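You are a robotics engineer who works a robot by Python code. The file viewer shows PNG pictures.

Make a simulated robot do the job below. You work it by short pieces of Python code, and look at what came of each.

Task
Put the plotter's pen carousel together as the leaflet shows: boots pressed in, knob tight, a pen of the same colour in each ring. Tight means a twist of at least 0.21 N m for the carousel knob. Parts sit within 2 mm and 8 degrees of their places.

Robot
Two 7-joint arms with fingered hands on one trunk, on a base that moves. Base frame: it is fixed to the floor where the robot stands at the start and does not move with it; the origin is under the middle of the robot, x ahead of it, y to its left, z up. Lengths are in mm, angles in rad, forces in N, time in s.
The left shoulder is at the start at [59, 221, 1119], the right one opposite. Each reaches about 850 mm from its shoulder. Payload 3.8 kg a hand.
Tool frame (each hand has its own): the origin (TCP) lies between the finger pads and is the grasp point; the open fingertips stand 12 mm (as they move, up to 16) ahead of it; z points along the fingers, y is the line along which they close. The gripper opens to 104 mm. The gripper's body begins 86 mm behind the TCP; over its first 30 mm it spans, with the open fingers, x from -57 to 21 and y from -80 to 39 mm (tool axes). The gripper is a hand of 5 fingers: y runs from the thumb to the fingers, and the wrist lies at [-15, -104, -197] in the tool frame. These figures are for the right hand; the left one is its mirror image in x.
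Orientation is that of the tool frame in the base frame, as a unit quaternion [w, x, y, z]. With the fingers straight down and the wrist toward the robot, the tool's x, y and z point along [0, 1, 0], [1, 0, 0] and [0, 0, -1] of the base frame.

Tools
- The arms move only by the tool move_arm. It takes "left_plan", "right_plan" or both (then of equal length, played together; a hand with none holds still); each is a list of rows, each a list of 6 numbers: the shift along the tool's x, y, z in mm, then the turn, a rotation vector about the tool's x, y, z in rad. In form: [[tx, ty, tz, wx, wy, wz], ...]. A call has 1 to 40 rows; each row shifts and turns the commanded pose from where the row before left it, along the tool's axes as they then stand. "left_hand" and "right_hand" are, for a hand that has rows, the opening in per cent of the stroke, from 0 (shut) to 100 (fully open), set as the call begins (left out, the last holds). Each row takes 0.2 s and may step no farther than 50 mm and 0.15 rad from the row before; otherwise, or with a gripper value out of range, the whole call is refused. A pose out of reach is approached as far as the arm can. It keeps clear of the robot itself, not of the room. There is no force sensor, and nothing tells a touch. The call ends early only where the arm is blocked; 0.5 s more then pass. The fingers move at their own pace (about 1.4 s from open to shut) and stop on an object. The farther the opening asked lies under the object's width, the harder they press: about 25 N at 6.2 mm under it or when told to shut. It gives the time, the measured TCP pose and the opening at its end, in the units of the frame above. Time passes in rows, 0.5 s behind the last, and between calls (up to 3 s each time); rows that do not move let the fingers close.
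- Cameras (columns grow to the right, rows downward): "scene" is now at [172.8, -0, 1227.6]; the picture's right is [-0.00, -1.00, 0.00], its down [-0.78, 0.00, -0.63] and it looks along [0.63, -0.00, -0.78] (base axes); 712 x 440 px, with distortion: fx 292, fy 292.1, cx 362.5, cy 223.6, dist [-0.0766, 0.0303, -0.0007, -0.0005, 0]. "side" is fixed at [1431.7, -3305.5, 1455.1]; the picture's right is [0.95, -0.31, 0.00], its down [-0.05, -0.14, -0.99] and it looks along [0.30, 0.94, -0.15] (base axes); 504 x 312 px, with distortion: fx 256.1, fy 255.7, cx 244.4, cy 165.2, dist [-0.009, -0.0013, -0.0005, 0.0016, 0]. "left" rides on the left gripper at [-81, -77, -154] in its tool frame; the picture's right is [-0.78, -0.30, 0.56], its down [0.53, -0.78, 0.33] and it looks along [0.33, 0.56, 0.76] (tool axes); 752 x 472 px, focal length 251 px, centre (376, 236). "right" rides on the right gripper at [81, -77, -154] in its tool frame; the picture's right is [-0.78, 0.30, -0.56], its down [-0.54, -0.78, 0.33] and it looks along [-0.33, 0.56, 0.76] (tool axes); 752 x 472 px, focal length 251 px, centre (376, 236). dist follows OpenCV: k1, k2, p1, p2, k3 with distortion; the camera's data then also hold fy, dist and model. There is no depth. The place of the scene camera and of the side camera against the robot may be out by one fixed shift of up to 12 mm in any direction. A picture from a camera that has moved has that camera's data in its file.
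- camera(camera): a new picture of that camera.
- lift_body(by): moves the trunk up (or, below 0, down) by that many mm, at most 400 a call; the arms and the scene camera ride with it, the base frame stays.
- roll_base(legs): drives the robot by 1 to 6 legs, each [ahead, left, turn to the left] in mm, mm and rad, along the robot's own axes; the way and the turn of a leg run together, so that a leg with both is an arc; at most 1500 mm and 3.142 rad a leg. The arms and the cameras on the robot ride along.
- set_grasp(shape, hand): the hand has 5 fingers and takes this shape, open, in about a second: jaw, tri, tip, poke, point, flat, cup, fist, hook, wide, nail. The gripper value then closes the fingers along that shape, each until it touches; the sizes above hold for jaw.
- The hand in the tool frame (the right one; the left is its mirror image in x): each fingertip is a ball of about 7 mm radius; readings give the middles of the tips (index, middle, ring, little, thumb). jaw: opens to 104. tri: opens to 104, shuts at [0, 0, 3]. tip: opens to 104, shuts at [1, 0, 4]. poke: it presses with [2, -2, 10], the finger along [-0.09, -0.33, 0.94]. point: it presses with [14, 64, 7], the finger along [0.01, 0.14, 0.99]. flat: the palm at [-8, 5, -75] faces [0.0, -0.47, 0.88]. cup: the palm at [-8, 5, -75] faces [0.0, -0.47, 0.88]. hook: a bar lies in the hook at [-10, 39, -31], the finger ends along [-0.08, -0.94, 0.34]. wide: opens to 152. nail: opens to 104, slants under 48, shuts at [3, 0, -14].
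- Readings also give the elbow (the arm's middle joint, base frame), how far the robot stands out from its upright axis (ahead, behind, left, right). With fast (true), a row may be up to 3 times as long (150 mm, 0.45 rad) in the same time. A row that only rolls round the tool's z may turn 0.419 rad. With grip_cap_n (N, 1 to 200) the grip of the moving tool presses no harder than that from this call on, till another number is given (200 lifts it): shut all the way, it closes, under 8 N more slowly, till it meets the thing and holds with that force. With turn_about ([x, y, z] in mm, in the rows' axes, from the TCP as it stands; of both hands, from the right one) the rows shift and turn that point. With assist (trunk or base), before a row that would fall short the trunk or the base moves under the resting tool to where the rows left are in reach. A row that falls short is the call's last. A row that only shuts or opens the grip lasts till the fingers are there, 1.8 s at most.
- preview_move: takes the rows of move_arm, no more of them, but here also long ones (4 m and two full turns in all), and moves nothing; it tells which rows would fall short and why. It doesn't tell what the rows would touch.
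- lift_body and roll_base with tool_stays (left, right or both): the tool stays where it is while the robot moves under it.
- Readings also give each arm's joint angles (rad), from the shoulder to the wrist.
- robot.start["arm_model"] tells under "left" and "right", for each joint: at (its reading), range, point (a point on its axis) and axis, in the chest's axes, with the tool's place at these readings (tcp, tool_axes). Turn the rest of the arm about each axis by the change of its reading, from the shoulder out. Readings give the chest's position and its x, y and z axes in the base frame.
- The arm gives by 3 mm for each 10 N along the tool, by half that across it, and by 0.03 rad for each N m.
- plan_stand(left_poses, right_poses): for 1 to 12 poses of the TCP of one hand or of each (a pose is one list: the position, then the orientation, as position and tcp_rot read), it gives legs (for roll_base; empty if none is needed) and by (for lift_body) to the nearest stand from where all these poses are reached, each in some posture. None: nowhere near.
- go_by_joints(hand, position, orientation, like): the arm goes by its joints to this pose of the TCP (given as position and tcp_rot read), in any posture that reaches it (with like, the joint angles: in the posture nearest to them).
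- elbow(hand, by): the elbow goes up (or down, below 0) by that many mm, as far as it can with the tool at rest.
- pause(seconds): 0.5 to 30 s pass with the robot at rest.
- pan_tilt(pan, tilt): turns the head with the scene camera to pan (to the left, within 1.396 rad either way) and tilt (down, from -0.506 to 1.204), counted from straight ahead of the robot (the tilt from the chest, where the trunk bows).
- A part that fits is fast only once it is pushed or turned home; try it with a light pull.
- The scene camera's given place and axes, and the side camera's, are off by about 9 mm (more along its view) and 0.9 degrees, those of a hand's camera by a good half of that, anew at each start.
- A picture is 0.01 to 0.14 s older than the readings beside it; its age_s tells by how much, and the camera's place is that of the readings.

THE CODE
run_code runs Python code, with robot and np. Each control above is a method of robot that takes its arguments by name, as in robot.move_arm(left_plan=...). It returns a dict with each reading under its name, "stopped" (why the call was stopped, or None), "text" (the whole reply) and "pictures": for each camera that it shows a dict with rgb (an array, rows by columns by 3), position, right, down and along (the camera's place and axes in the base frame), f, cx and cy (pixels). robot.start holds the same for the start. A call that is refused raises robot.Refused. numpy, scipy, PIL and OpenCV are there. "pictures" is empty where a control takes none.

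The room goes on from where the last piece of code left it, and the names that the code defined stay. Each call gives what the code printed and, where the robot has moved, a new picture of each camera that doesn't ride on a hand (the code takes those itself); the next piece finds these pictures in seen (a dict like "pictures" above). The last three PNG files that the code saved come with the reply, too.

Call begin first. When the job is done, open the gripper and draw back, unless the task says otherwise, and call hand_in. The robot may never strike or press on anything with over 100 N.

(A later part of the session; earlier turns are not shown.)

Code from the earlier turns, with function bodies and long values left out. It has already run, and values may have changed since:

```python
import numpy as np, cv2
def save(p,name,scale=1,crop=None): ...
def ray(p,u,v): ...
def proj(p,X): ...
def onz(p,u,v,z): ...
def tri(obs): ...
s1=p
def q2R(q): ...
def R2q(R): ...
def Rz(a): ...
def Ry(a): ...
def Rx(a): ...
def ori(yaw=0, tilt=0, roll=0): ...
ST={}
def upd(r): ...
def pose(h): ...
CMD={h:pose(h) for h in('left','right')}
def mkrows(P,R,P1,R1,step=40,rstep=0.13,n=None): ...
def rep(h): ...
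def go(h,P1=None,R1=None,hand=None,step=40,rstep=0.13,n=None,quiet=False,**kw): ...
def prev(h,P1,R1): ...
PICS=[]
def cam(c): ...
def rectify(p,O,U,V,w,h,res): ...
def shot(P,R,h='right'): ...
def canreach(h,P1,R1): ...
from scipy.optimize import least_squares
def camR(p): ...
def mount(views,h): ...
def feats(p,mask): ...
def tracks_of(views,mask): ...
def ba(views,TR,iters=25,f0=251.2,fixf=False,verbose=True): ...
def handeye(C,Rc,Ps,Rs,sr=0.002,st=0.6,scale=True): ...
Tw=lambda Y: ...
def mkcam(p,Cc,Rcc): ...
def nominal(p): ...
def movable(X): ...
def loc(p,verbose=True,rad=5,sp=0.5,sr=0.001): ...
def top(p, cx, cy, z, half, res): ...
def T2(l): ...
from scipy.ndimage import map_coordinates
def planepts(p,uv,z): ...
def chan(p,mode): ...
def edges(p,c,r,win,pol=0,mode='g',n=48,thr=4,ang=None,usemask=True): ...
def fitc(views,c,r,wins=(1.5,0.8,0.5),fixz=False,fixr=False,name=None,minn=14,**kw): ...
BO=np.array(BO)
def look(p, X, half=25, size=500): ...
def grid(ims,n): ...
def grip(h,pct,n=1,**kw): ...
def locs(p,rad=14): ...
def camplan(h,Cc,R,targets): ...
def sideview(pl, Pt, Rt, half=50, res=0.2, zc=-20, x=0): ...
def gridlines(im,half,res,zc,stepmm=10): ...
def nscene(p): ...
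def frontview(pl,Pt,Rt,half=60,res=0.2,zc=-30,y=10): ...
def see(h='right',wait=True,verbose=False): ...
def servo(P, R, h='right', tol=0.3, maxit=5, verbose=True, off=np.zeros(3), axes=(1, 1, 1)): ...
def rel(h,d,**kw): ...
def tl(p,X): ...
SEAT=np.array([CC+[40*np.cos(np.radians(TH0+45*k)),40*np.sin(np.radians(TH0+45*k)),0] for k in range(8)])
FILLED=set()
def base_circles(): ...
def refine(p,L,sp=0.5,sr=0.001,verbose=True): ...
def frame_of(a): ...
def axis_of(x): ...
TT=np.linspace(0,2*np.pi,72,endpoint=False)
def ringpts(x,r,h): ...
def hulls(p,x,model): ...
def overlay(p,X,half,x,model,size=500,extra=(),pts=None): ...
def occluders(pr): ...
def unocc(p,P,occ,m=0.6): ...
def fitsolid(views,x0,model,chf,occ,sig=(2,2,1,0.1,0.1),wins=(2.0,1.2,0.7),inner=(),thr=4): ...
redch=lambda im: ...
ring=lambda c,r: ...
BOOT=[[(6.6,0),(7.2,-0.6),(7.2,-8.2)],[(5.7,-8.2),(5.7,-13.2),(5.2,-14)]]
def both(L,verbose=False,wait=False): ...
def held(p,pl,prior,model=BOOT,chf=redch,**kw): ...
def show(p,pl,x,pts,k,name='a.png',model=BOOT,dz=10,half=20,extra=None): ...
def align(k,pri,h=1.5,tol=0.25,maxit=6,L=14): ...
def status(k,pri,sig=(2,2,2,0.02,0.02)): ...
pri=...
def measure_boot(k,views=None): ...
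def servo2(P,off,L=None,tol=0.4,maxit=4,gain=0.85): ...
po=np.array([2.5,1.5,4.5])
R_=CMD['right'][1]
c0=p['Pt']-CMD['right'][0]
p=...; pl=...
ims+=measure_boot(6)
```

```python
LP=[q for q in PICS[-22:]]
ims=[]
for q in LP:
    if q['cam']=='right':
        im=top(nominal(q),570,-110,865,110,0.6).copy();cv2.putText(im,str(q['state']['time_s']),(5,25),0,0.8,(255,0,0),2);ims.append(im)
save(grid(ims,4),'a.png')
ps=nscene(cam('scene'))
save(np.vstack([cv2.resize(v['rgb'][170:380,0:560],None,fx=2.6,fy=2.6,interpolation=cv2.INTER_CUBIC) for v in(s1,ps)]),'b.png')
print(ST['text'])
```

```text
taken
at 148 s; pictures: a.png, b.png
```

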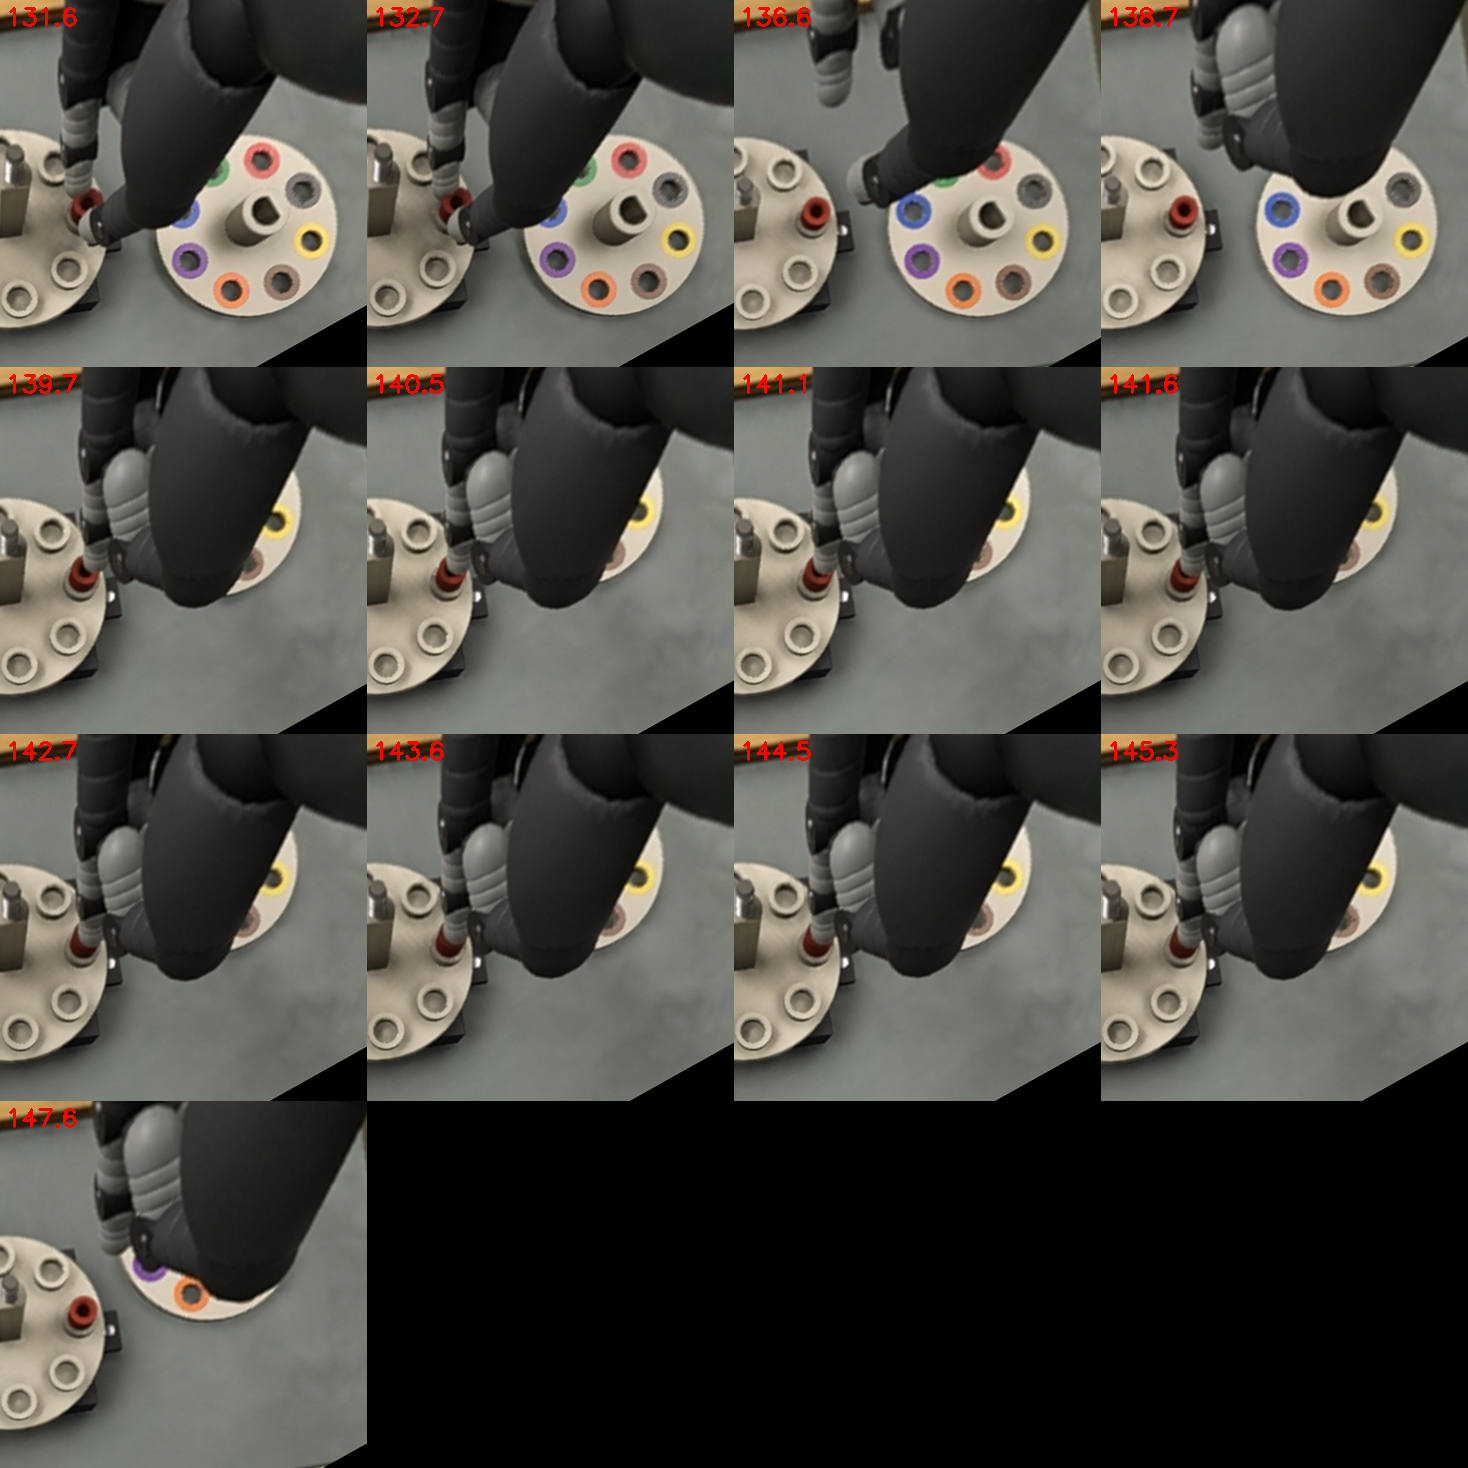

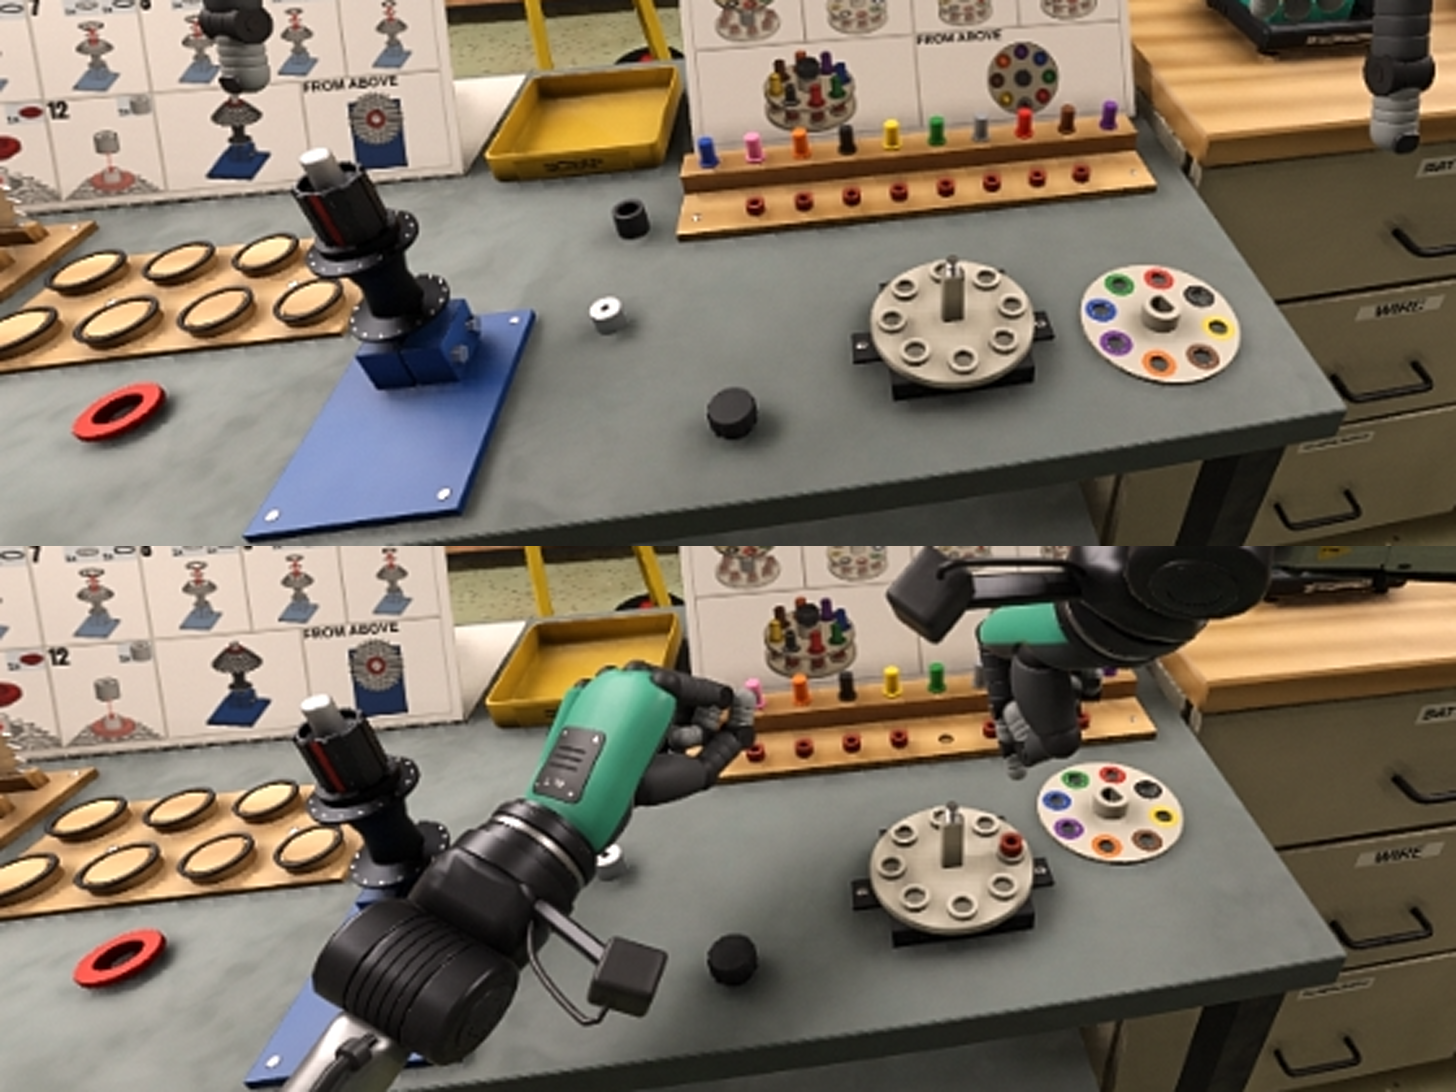

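```python
OTH={'right':'left','left':'right'};SX={'right':1,'left':-1}
TAKEN={4}
def rack_circles():
    return [dict(c=BO[i,:3],r=3.2,pol=1,mode='r',n=32) for i in range(8) if i not in TAKEN]
def occluders(pr):
    ft=np.array(pr['state'][pr['cam']+'_fingertips']);S=[]
    for t in np.linspace(0,1,5):
        S.append((ft[0]+t*np.array([0,10,-14]),7.5));S.append((ft[4]+t*np.array([0,-11,-20]),8+2*t))
    for t in np.linspace(0,1,4): S.append((ft[4]+[0,-11,-20]+t*np.array([0,-8,-30]),11.5))
    return [(pr['Pt']+pr['Rt']@c,r) for c,r in S]
def view(h,L=None,wait=False,verbose=False):
    p=see(h,wait=wait,verbose=verbose)
    return refine(p,L,verbose=verbose) if L else p
def servo3(h,P,off,L=None,tol=0.35,tolz=0.6,maxit=5,gain=0.8):
    for i in range(maxit+1):
        p=view(h,L)
        e=np.array(P)-(p['Pt']+p['Rt']@off)
        if (np.abs(e[:2]).max()<tol and abs(e[2])<tolz) or i==maxit: break
        rel(h,e*np.where(np.abs(e)>1.5,0.92,gain),n=2,quiet=True)
    print('  servo it',i,'e',e.round(2).tolist());return p,e
def shape(h,s):
    if ST[h+'_shape']!=s: upd(robot.set_grasp(shape=s,hand=h))
def pick_boot(h,i,yaw):
    R=ori(yaw,0);b=np.r_[BO[i,:2],0];off=np.array([0.2*SX[h],-0.6,0])
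    if CMD[h][0][2]<955: rel(h,[0,0,965-CMD[h][0][2]],quiet=True)
    shape(h,'tip')
    assert canreach(h,b+[0,0,882],R)
    go(h,b+[0,0,965],R,hand=27,quiet=True,grip_cap_n=6)
    go(h,b+[0,0,900],R,step=22,quiet=True)
    p,e=servo3(h,b+[0,0,898],off,rack_circles(),tol=0.6,tolz=1.5)
    c=fitc([p],BO[i,:3],3.2,pol=1,mode='r',fixz=True);print('  boot seen at',(c[:2]-b[:2]).round(2).tolist(),round(c[3],2))
    assert np.abs(c[:2]-b[:2]).max()<1
    rel(h,[0,0,-14]+e,n=4,quiet=True)
    p,e=servo3(h,b+[0,0,882.2],off,rack_circles(),tol=0.45,tolz=0.45)
    grip(h,0,grip_cap_n=6);upd(robot.pause(seconds=0.5))
    ft=ST[h+'_fingertips'];print('  closed',ST[h+'_opening'],ft[0],ft[4])
    p1=view(h);TAKEN.add(i)
    rel(h,[0,0,20],n=5,quiet=True);rel(h,[0,0,62],quiet=True)
    p2=view(h);print('  lifted',ST[h+'_opening'])
    return [look(p,[*b[:2],878],20),look(p1,[*b[:2],878],20),look(p2,p2['Pt']-[0,0,4],20)]
def inhand(h,P,yaw,pri,model=None,chf=None,dz=8,half=18,L=None,**kw):
    model=model or BOOT;chf=chf or redch;L=L or base_circles()
    go(h,[P[0],P[1],max(P[2],CMD[h][0][2])],ori(yaw,0),quiet=True);go(h,P,quiet=True,step=20)
    p=view(h,L,wait=True);pl=view(OTH[h],L)
    x,pts,pr=held(p,pl,pri,model=model,chf=chf,**kw)
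    print('  inhand top',pr[0].round(2).tolist(),'axis deg',np.degrees(pr[1][:2]).round(1).tolist())
    return pr,[overlay(v,x[:3]-[0,0,dz],half,x,model,500,(),e) for v,e in zip([p,pl],pts)]
BOOT=[[(6.6,0),(7.2,-0.6),(7.2,-8.8)],[(5.7,-8.8),(5.7,-13.2),(5.2,-14)]]
PRI={'right':(np.array([-0.25,-1.5,3.4]),np.array([0,0,-1.])),'left':(np.array([0.25,-1.5,3.4]),np.array([0,0,-1.]))}
ims=pick_boot('right',5,-30)
pr,im2=inhand('right',[585,-5,935],50,PRI['right'])
save(grid(ims+im2,3),'a.png');print(ST['right_joint angles'])
```

```text
servo it 1 e [-0.36, 0.22, -0.65]
  boot seen at [0.05, 0.21] 3.52
  servo it 4 e [0.06, 0.13, -0.02]
  closed 8.3 [0.5, 11.2, 4.2] [-0.3, -13.1, 3.0]
  lifted 8.7
  inhand top [-0.52, 0.4, 2.37] axis deg [-7.1, 5.2]
[1.834, 0.564, -1.651, 1.546, -1.581, 0.897, -2.998]
at 165 s; pictures: scene, side, a.png
```

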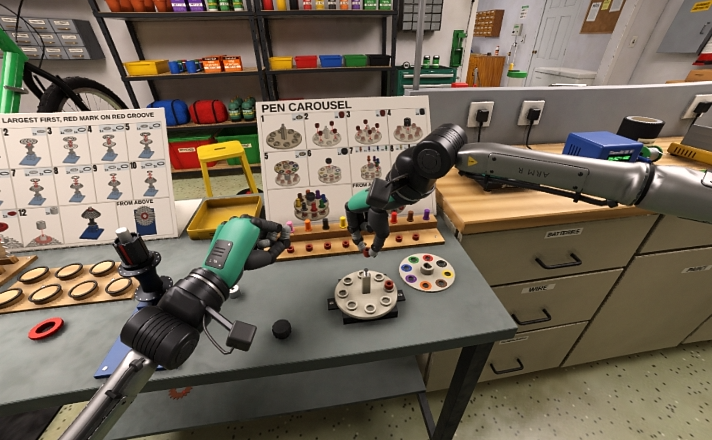

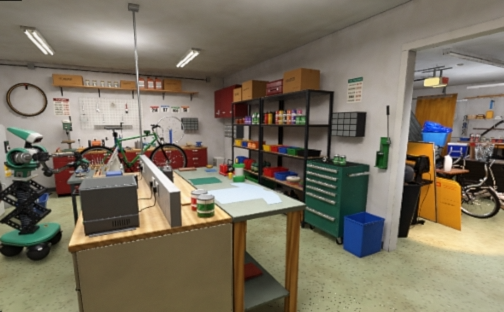

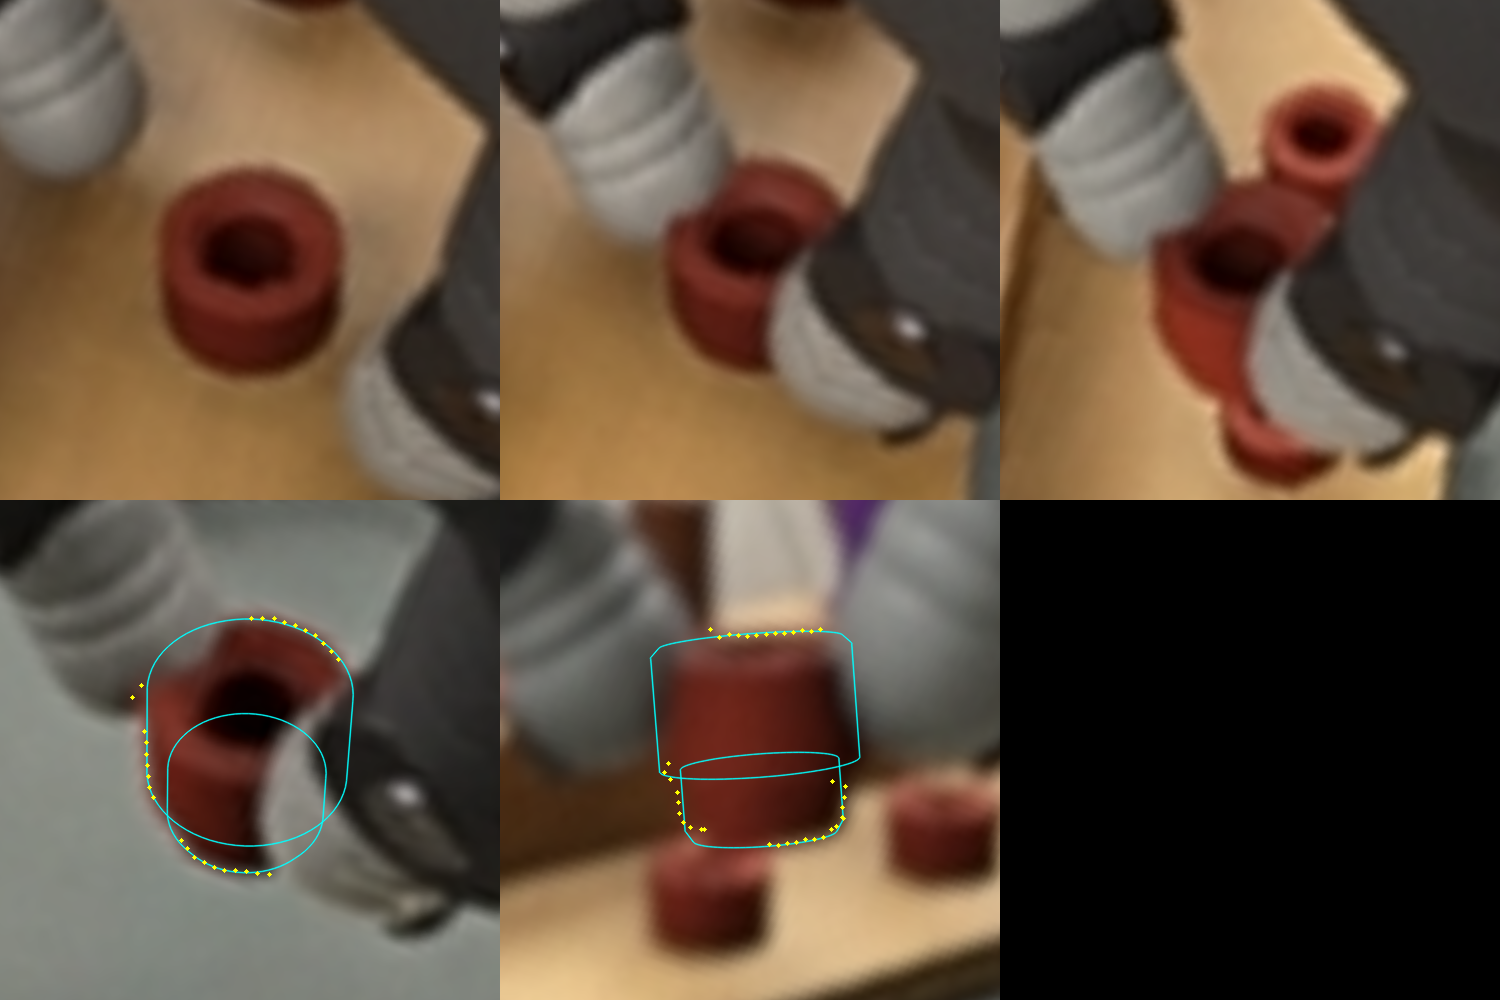

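```python
pr,im2=inhand('right',SEAT[0]+[3,0,26],43,PRI['right'])
pr2,im3=inhand('right',SEAT[0]+[2,0,22],43,PRI['right'])
save(grid(im2+im3,2),'a.png');print(ST['right_joint angles'])
```

```text
inhand top [0.1, 0.06, 2.41] axis deg [-7.9, 4.4]
  inhand top [1.18, -0.58, 1.62] axis deg [-0.8, 1.9]
[1.827, 0.562, -1.709, 1.623, -1.742, 0.862, -2.744]
at 169 s; pictures: scene, side, a.png
```

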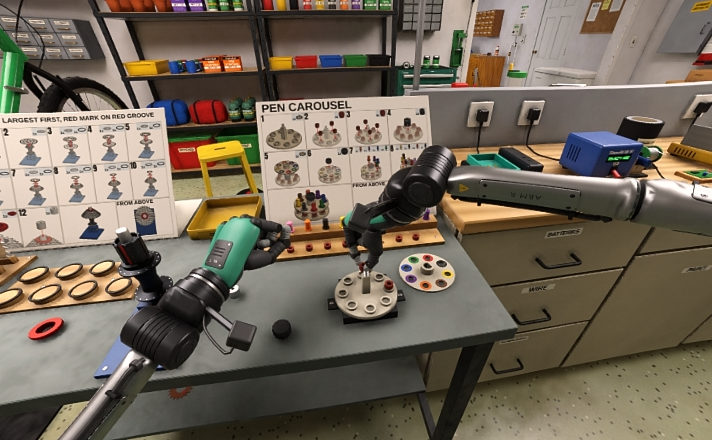

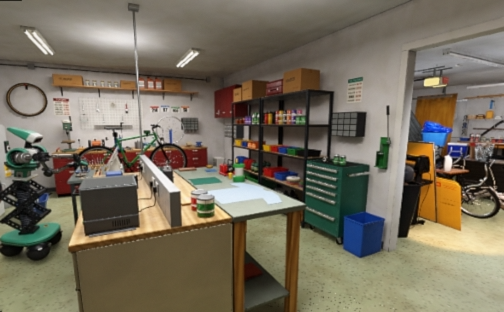

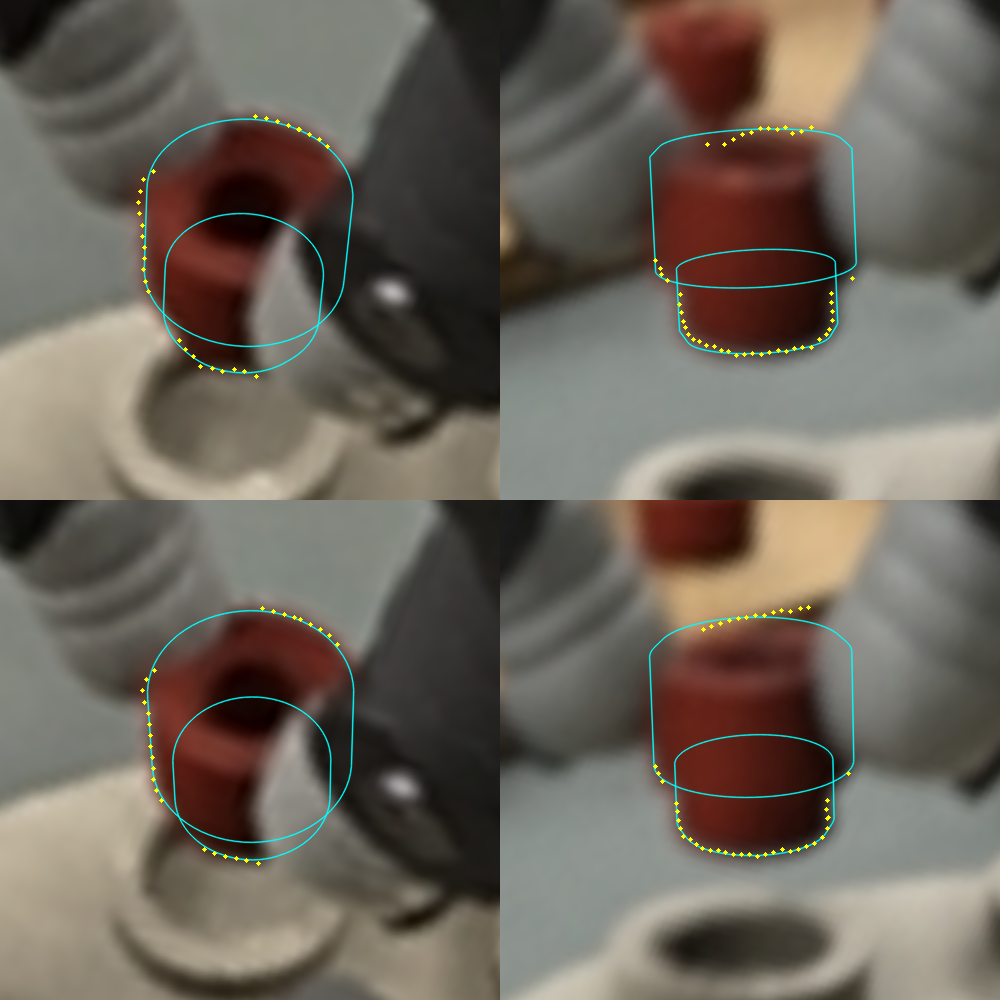

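```python
import inspect
def fitsolid(views,x0,model,chf,occ,sig=(2,2,1.5,0.06,0.06),wins=(2.0,1.2,0.7),inner=(),thr=4,gate=None):
    x=np.array(x0,float);x0=x.copy();sig=np.array(sig)
    CH=[chf(p['rgb'].astype(np.float32)) for p in views]
    for win in wins:
        M=[]
        for vi,(p,im) in enumerate(zip(views,CH)):
            H=hulls(p,x,model);sc=np.linalg.norm(proj(p,[x[:3]])-proj(p,[x[:3]+p['down']]))
            allP=[np.vstack([ringpts(x,r,h) for r,h in part]) for part in model];m=[]
            a=axis_of(x);e1,e2=frame_of(a);B=np.array([e1,e2,a])
            for j,(idx,u) in enumerate(H):
                cen=u.mean(0);acc=0
                for i in range(len(idx)):
                    i2=(i+1)%len(idx);dv=u[i2]-u[i];ln=np.linalg.norm(dv)
                    if ln<1e-6: continue
                    nn=np.array([dv[1],-dv[0]])/ln
                    if nn@(u[i]-cen)<0: nn=-nn
                    for t in np.arange(acc,ln,1.0)/ln:
                        uu=u[i]+t*dv
                        if any(cv2.pointPolygonTest(H[k][1].astype(np.float32),(float(uu[0]),float(uu[1])),True)>-1.0 for k in range(len(H)) if k!=j): continue
                        P=allP[j][idx[i]]*(1-t)+allP[j][idx[i2]]*t
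                        if not unocc(p,P[None],occ)[0]: continue
                        s=np.linspace(-win*sc-0.8,win*sc+0.8,25)
                        m.append((uu+s[:,None]*nn,nn,B@(P-x[:3]),s[1]-s[0],0))
                    acc=(acc-ln)%1.0
            if vi==0:
                for r,h in inner:
                    P=ringpts(x,r,h)[::3];u=proj(p,P);ok=unocc(p,P,occ,0.3)
                    for i in np.where(ok)[0]:
                        dv=u[(i+1)%len(u)]-u[i-1];nn=np.array([dv[1],-dv[0]])/np.linalg.norm(dv)
                        if nn@(u[i]-u.mean(0))<0: nn=-nn
                        s=np.linspace(-win*sc*.7-0.8,win*sc*.7+0.8,25);m.append((u[i]+s[:,None]*nn,nn,B@(P[i]-x[:3]),s[1]-s[0],1))
            if not m: M.append(None);continue
            Ls=np.array([q[0] for q in m]);kind=np.array([q[4] for q in m]);N=np.array([q[1] for q in m])
            samp=lambda im,U:map_coordinates(im,[U[...,1],U[...,0]],order=3,mode='nearest')
            v=samp(im,Ls)
            if kind.any(): v[kind==1]=-samp(p['rgb'][...,0].astype(np.float32),Ls[kind==1])
            g=-np.gradient(v,axis=1)/np.array([q[3] for q in m])[:,None];k=g.argmax(1);ok=(k>1)&(k<23)&(g.max(1)>thr);k=np.clip(k,1,23);ar=np.arange(len(k))
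            dd=0.5*(g[ar,k-1]-g[ar,k+1])/(g[ar,k-1]-2*g[ar,k]+g[ar,k+1]-1e-9)
            e=Ls[ar,k]+np.clip(dd,-1,1)[:,None]*(Ls[:,1]-Ls[:,0])
            if gate is not None:
                f=p['rgb'].astype(np.float32);dpx=max(1.6,1.1*sc)
                ci_=np.stack([samp(f[...,c],e-dpx*N) for c in range(3)],1);co=np.stack([samp(f[...,c],e+dpx*N) for c in range(3)],1)
                ok&=(kind==1)|gate(ci_,co)
            M.append((e[ok],N[ok],np.array([q[2] for q in m])[ok]))
        def rr(x):
            a=axis_of(x);e1,e2=frame_of(a);B=np.array([e1,e2,a])
            return np.concatenate([np.zeros(1)]+[((proj(p,x[:3]+m[2]@B)-m[0])*m[1]).sum(1) for p,m in zip(views,M) if m is not None and len(m[0])])
        for s in(1.5,0.5):
            w=1/np.sqrt(1+(rr(x)/s)**2)/0.6
            x=least_squares(lambda x:np.r_[rr(x)*w,(x-x0)/sig],x,x_scale=[1,1,1,.1,.1]).x
    return x,[None if m is None else m[0] for m in M],np.median(np.abs(rr(x)))
nred=lambda c:(c[:,0]-c[:,1])/(c[:,0]+c[:,1]+15)
bgate=lambda i,o:(nred(i)>0.24)&(nred(o)<0.12)&(o.mean(1)>55)
BK=dict(inner=[(3.3,-1.0)],gate=bgate)
BOOT=[[(6.7,0),(7.2,-0.5),(7.2,-8.9)],[(5.55,-8.9),(5.55,-13.2),(5.0,-14)]]
prs=[(i,q) for i,q in enumerate(PICS[:-1]) if q['cam']=='right' and PICS[i+1]['cam']=='left' and (123<q['state']['time_s']<126.5 or q['state']['time_s']>165.5)]
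ims=[]
for i,q in prs:
    Lc=base_circles();p=refine(loc(q,False),Lc,verbose=False);pl=refine(loc(PICS[i+1],False),Lc,verbose=False)
    x,pts,pr=held(p,pl,PRI['right'],model=BOOT,**BK)
    print(q['state']['time_s'],'top',pr[0],'ax',np.degrees(pr[1][:2]),'bot',pr[0]-14*pr[1])
    ims+=[overlay(v,x[:3]-[0,0,7],15,x,BOOT,375,(),e) for v,e in zip([p,pl],pts)]
save(grid(ims,4),'a.png')
```

```text
124.8 top [ 0.1 -1.9  3.3] ax [-4.5 -1.4] bot [ 1.2 -1.5 17.2]
124.8 top [ 0.  -1.8  3.3] ax [-4.9 -1.1] bot [ 1.2 -1.6 17.2]
125.5 top [ 0.2 -1.8  3.5] ax [-1.4 -1.6] bot [ 0.6 -1.4 17.5]
126.1 top [-0.1 -1.7  3.7] ax [-0.9 -1.8] bot [ 0.1 -1.3 17.7]
167.2 top [ 1.2 -0.9  2. ] ax [-3.  -0.1] bot [ 1.9 -0.8 16. ]
168.7 top [ 1.3 -1.   1.7] ax [-0.4 -0.2] bot [ 1.4 -0.9 15.7]
at 169 s; pictures: a.png
```

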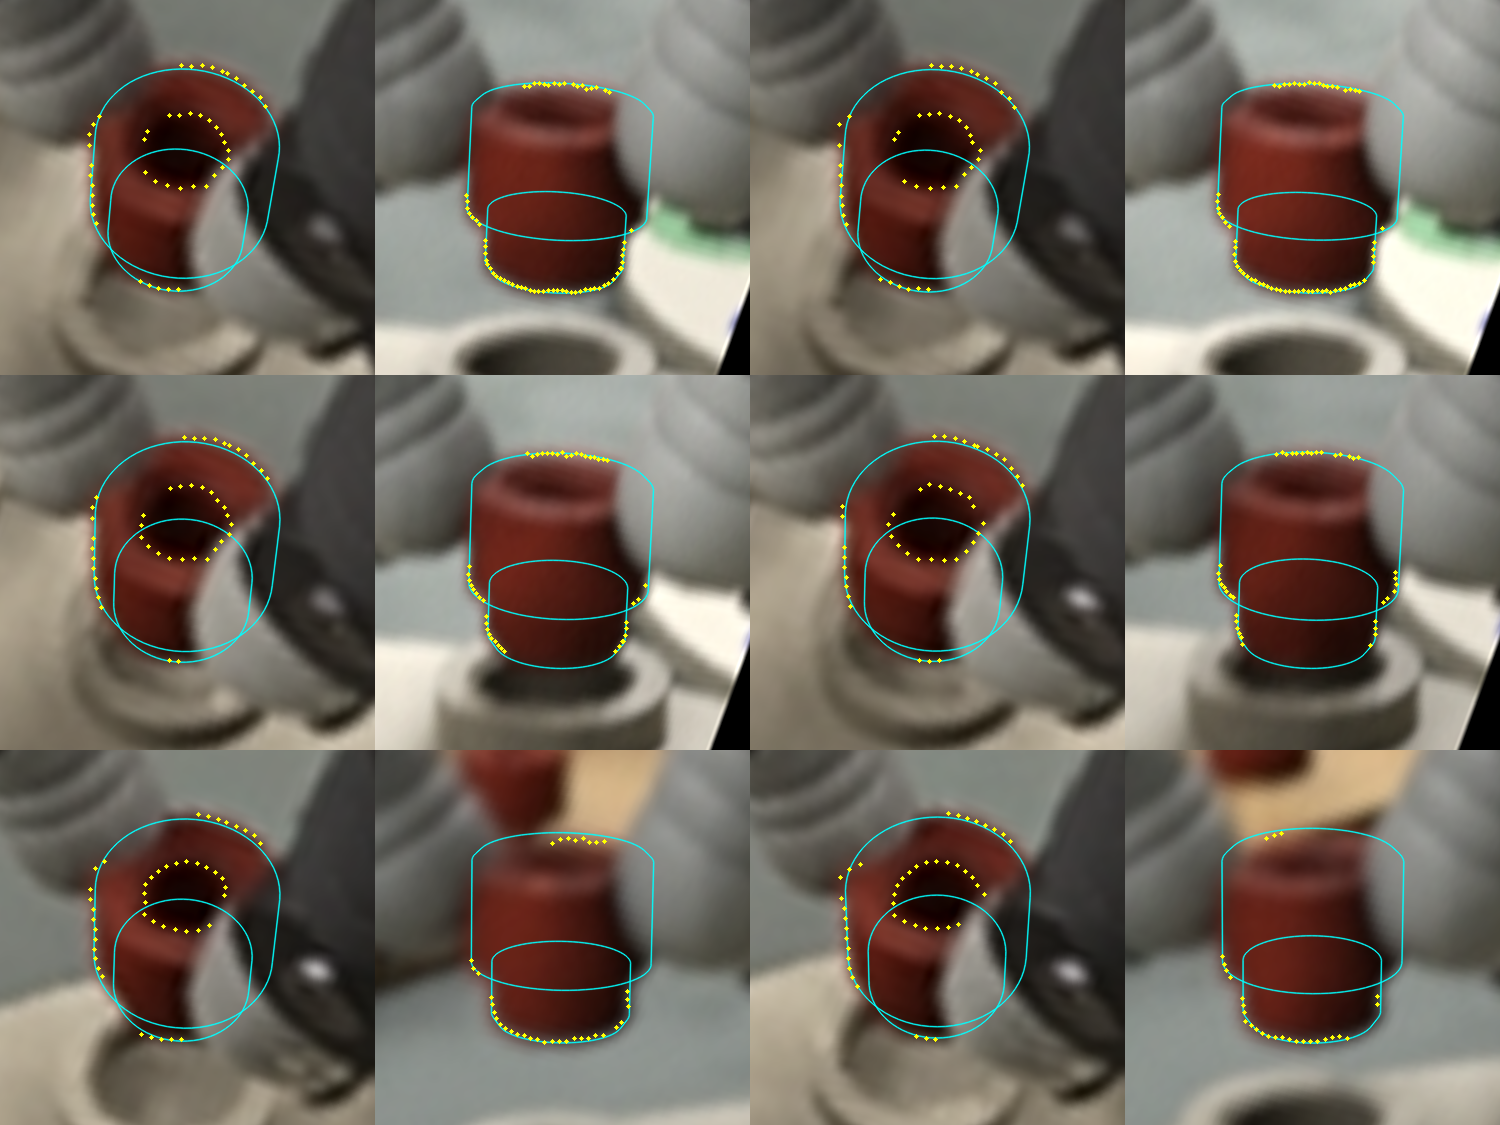

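```python
def place_boot(h,k,pr,bot=None):
    bot=pr[0]-14*pr[1] if bot is None else np.array(bot)
    L=base_circles();ims=[]
    p,e=servo3(h,SEAT[k]+[0,0,2.0],bot,L,tol=0.3,tolz=0.8,maxit=7)
    c0=p['Pt']-CMD[h][0]
    def snap():
        p=view(h,L);pl=view(OTH[h],L)
        d=p['Pt']-CMD[h][0]-c0
        print('  bot-seat',(p['Pt']+p['Rt']@bot-SEAT[k]).round(1),'defl',d.round(1),'open',ST[h+'_opening'])
        ims.append([overlay(v,SEAT[k]+[0,0,6],18,None,None,375,[ring(SEAT[k],9.57)]) for v in(p,pl)]);return p,d
    rel(h,[e[0]*.5,e[1]*.5,-4+e[2]],n=3,quiet=True);p,d=snap()
    grip(h,0,grip_cap_n=16)
    for i in range(3):
        rel(h,[0,0,-2.5],n=3,quiet=True);p,d=snap()
        if d[2]>2.8: break
    while len(ims)<4: ims.append([ims[0][0]*0]*2)
    return grid([a[0] for a in ims]+[a[1] for a in ims],4)
im=place_boot('right',0,pr,[1.5,-0.85,15.9]);save(im,'a.png')
```

```text
servo it 7 e [0.55, -0.64, -0.16]
  bot-seat [-0.2  0.4 -1.2] defl [0.  0.1 0.8] open 7.9
  bot-seat [ 0.3 -0.1 -0.4] defl [ 0.4 -0.4  4.1] open 2.5
at 176 s; pictures: scene, side, a.png
```

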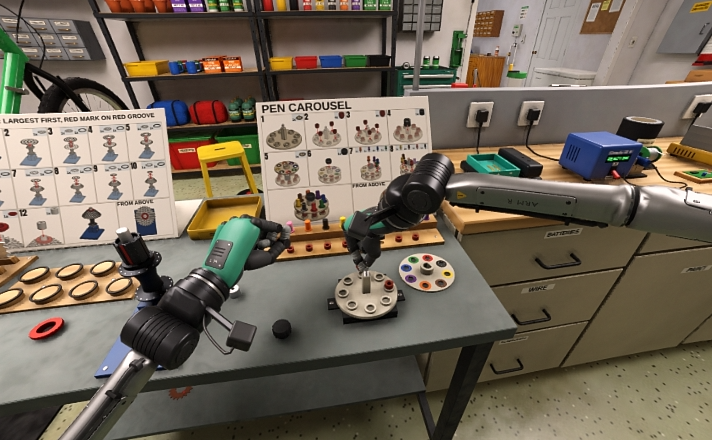

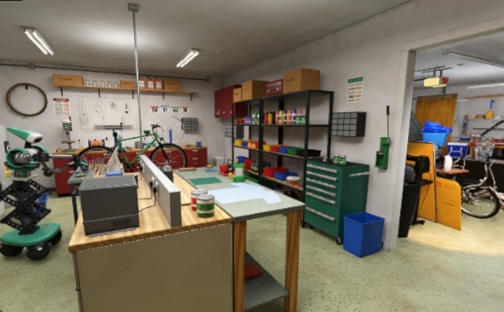

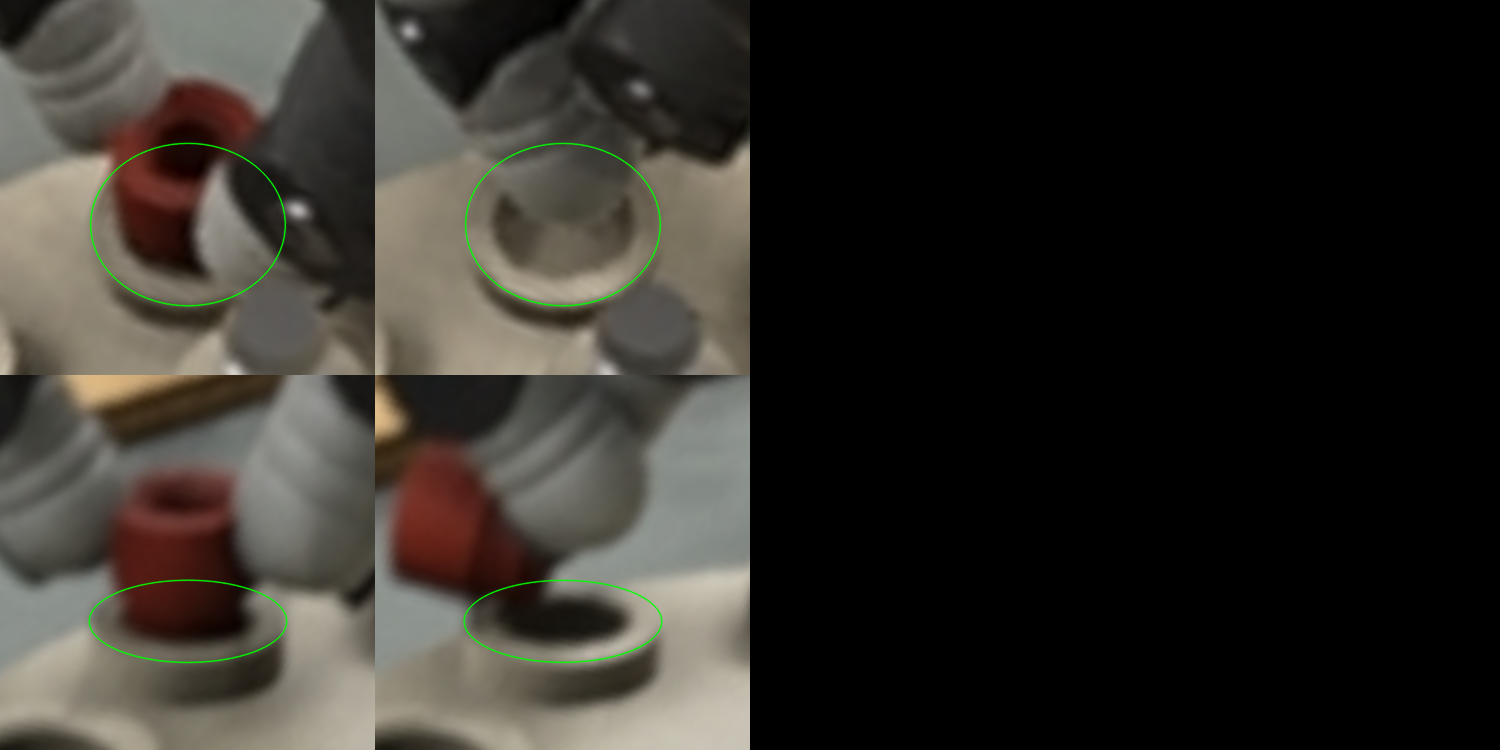

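```python
L=base_circles()
p=view('right',L,wait=True);pl=view('left',L);ps=nscene(cam('scene'))
print(ST['right_opening'],ST['right_fingertips'],p['Pt'],CMD['right'][0])
save(grid([look(v,SEAT[0]+[0,0,8],40,750) for v in(p,pl,ps)],2),'a.png')
```

```text
2.9 [[2.8, -3.5, 0.3], [-8.8, -2.4, -51.6], [-24.6, -6.6, -59.6], [-36.9, -6.8, -65.7], [-6.5, -0.6, -0.5]] [574.5   0.9 902.9] [575.    3.3 897.1]
at 176 s; pictures: scene, side, a.png
```

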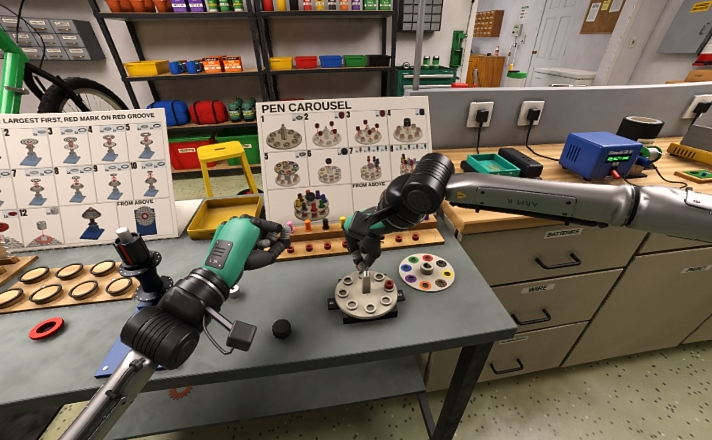

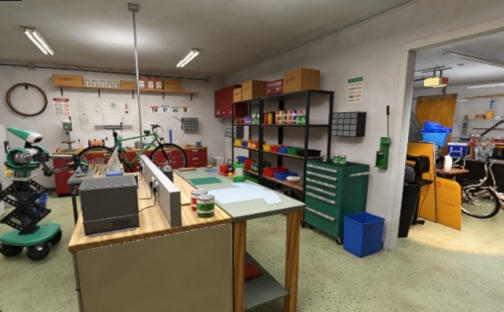

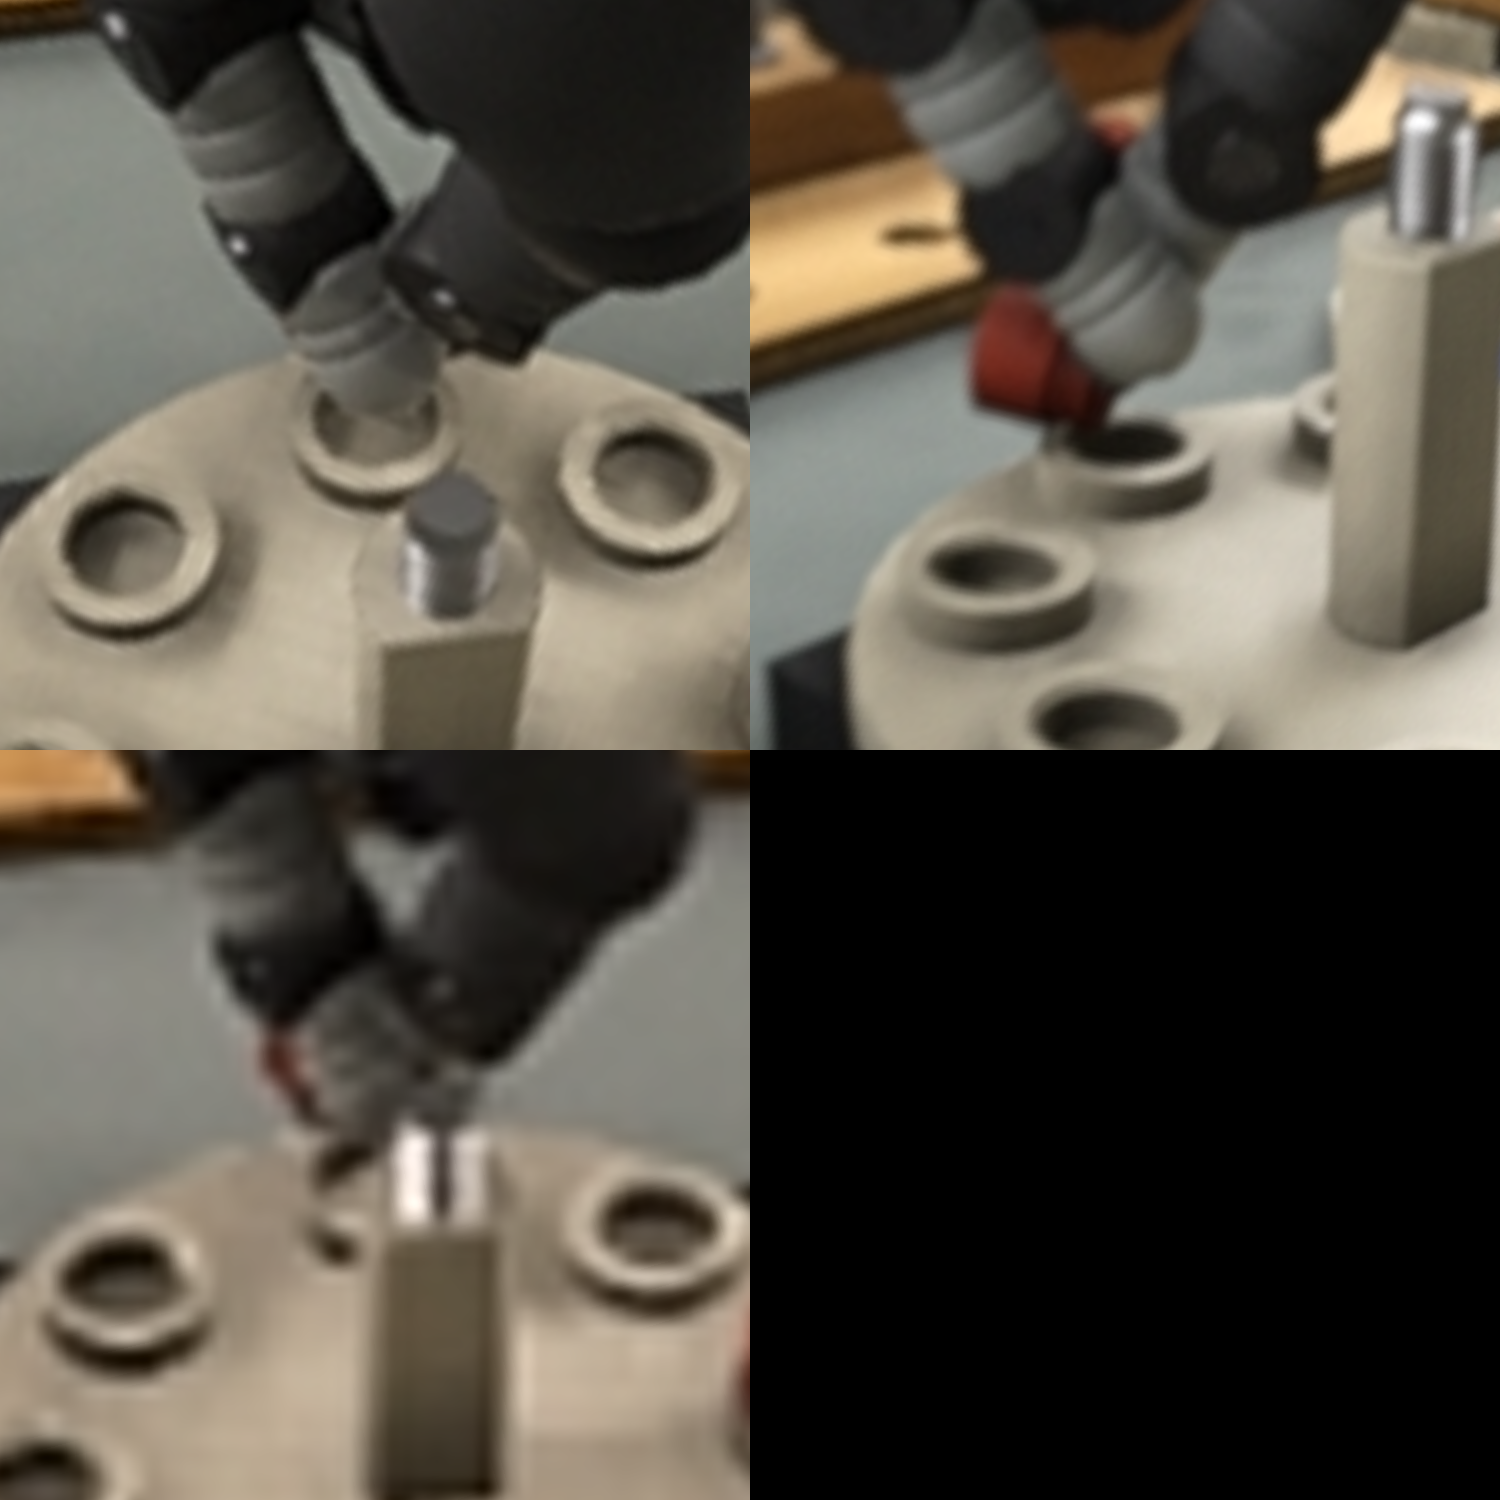

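```python
ims=[]
def snap2(X,half=25,size=375):
    p=view('right',L);pl=view('left',L)
    print((p['Pt']-SEAT[0]).round(1),(p['Pt']-CMD['right'][0]).round(1),ST['right_fingertips'][0],ST['right_fingertips'][4])
    ims.append([look(v,X,half,size) for v in(p,pl)])
rel('right',[0,0,1.5],n=4,quiet=True);snap2(SEAT[0]+[5,0,8])
rel('right',[-2.5,-0.7,0],n=5,quiet=True);snap2(SEAT[0]+[5,0,8])
rel('right',[-2.5,-0.7,0.3],n=5,quiet=True);snap2(SEAT[0]+[5,0,8])
save(grid([a[0] for a in ims]+[a[1] for a in ims],3),'a.png')
```

```text
[ 1.7 -0.2 15.7] [-0.6 -2.   4.6] [3.0, -2.5, -0.1] [-6.5, -0.6, -0.5]
[-1.1 -1.3 14.9] [-0.8 -2.5  3.8] [3.7, -2.3, 0.9] [-6.4, -0.8, -0.7]
[-3.6 -1.7 14. ] [-0.9 -2.2  2.6] [3.7, -2.3, 0.9] [-6.4, -0.8, -0.7]
at 180 s; pictures: scene, side, a.png
```

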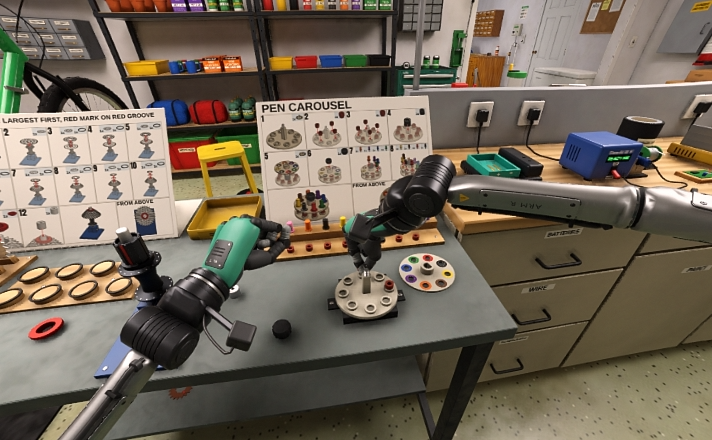

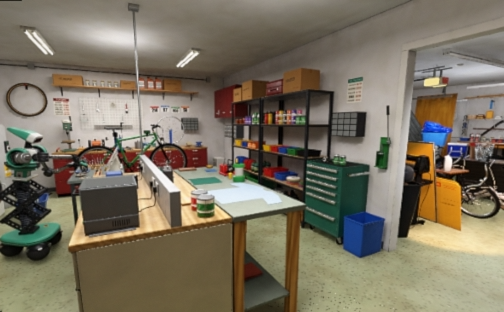

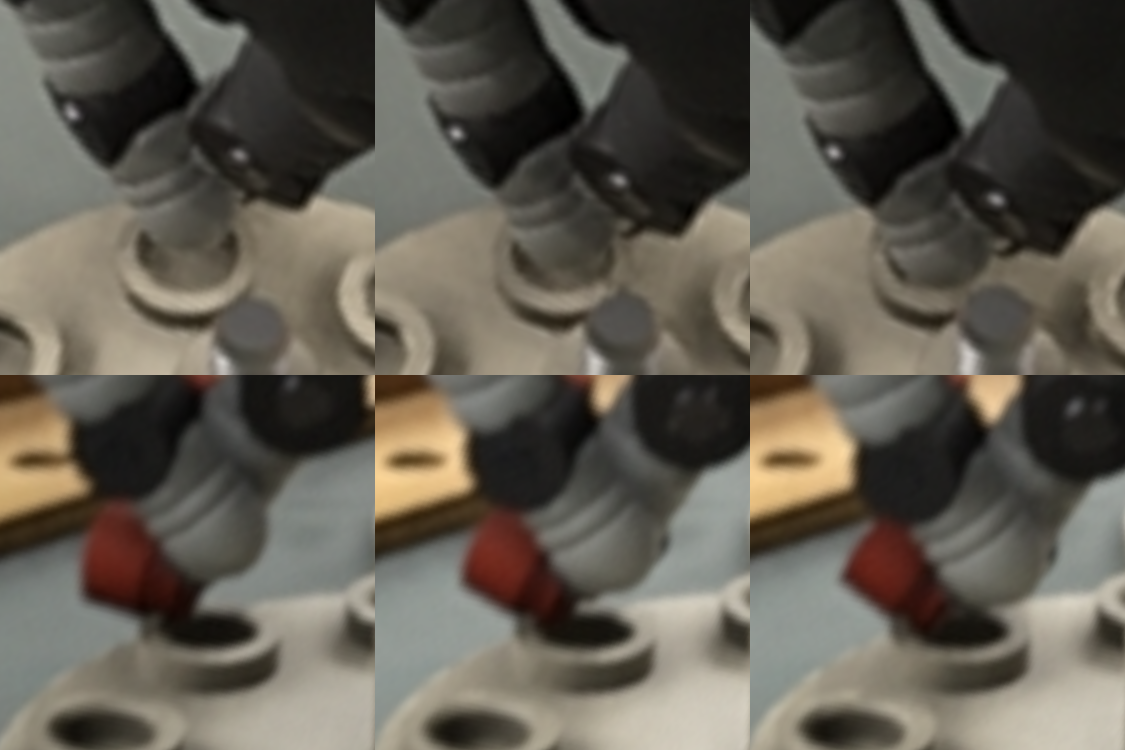

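```python
p=view('right',L);pl=view('left',L);ps=nscene(cam('scene'))
ft=np.array(ST['right_fingertips']);balls=[p['Pt']+p['Rt']@ft[i] for i in(0,4)]
print('balls',[(b-SEAT[0]).round(1) for b in balls])
x0=np.r_[SEAT[0]+[17,3,11],1.3,0.3]
x,pts,med=fitsolid([pl,ps],x0,BOOT,redch,[(balls[0],6.5)],sig=(4,4,4,1,1),wins=(4,3,2,1.2,0.8),gate=lambda i,o:(nred(i)>0.24)&(nred(o)<0.15))
print(x[:3]-SEAT[0],axis_of(x).round(2).tolist(),med,'bottom',x[:3]-14*axis_of(x)-SEAT[0])
def ballring(v,c,r):
    d=c-v['position'];d/=np.linalg.norm(d);e1,e2=frame_of(d);return c+r*(np.cos(TT)[:,None]*e1+np.sin(TT)[:,None]*e2)
save(grid([overlay(v,SEAT[0]+[5,0,8],25,x,BOOT,750,[ring(SEAT[0],9.57),ring(SEAT[0],6.2)]+[ballring(v,b,7) for b in balls],e) for v,e in zip((pl,ps,p),pts+[None])],2),'a.png')
```

```text
balls [array([-7.8, -0.6, 13.1]), array([ 0.2, -6.9, 14.7])]
[17.1  2.8 11.4] [0.88, -0.04, 0.47] 0.2503347383842372 bottom [4.8 3.3 4.8]
at 180 s; pictures: a.png
```

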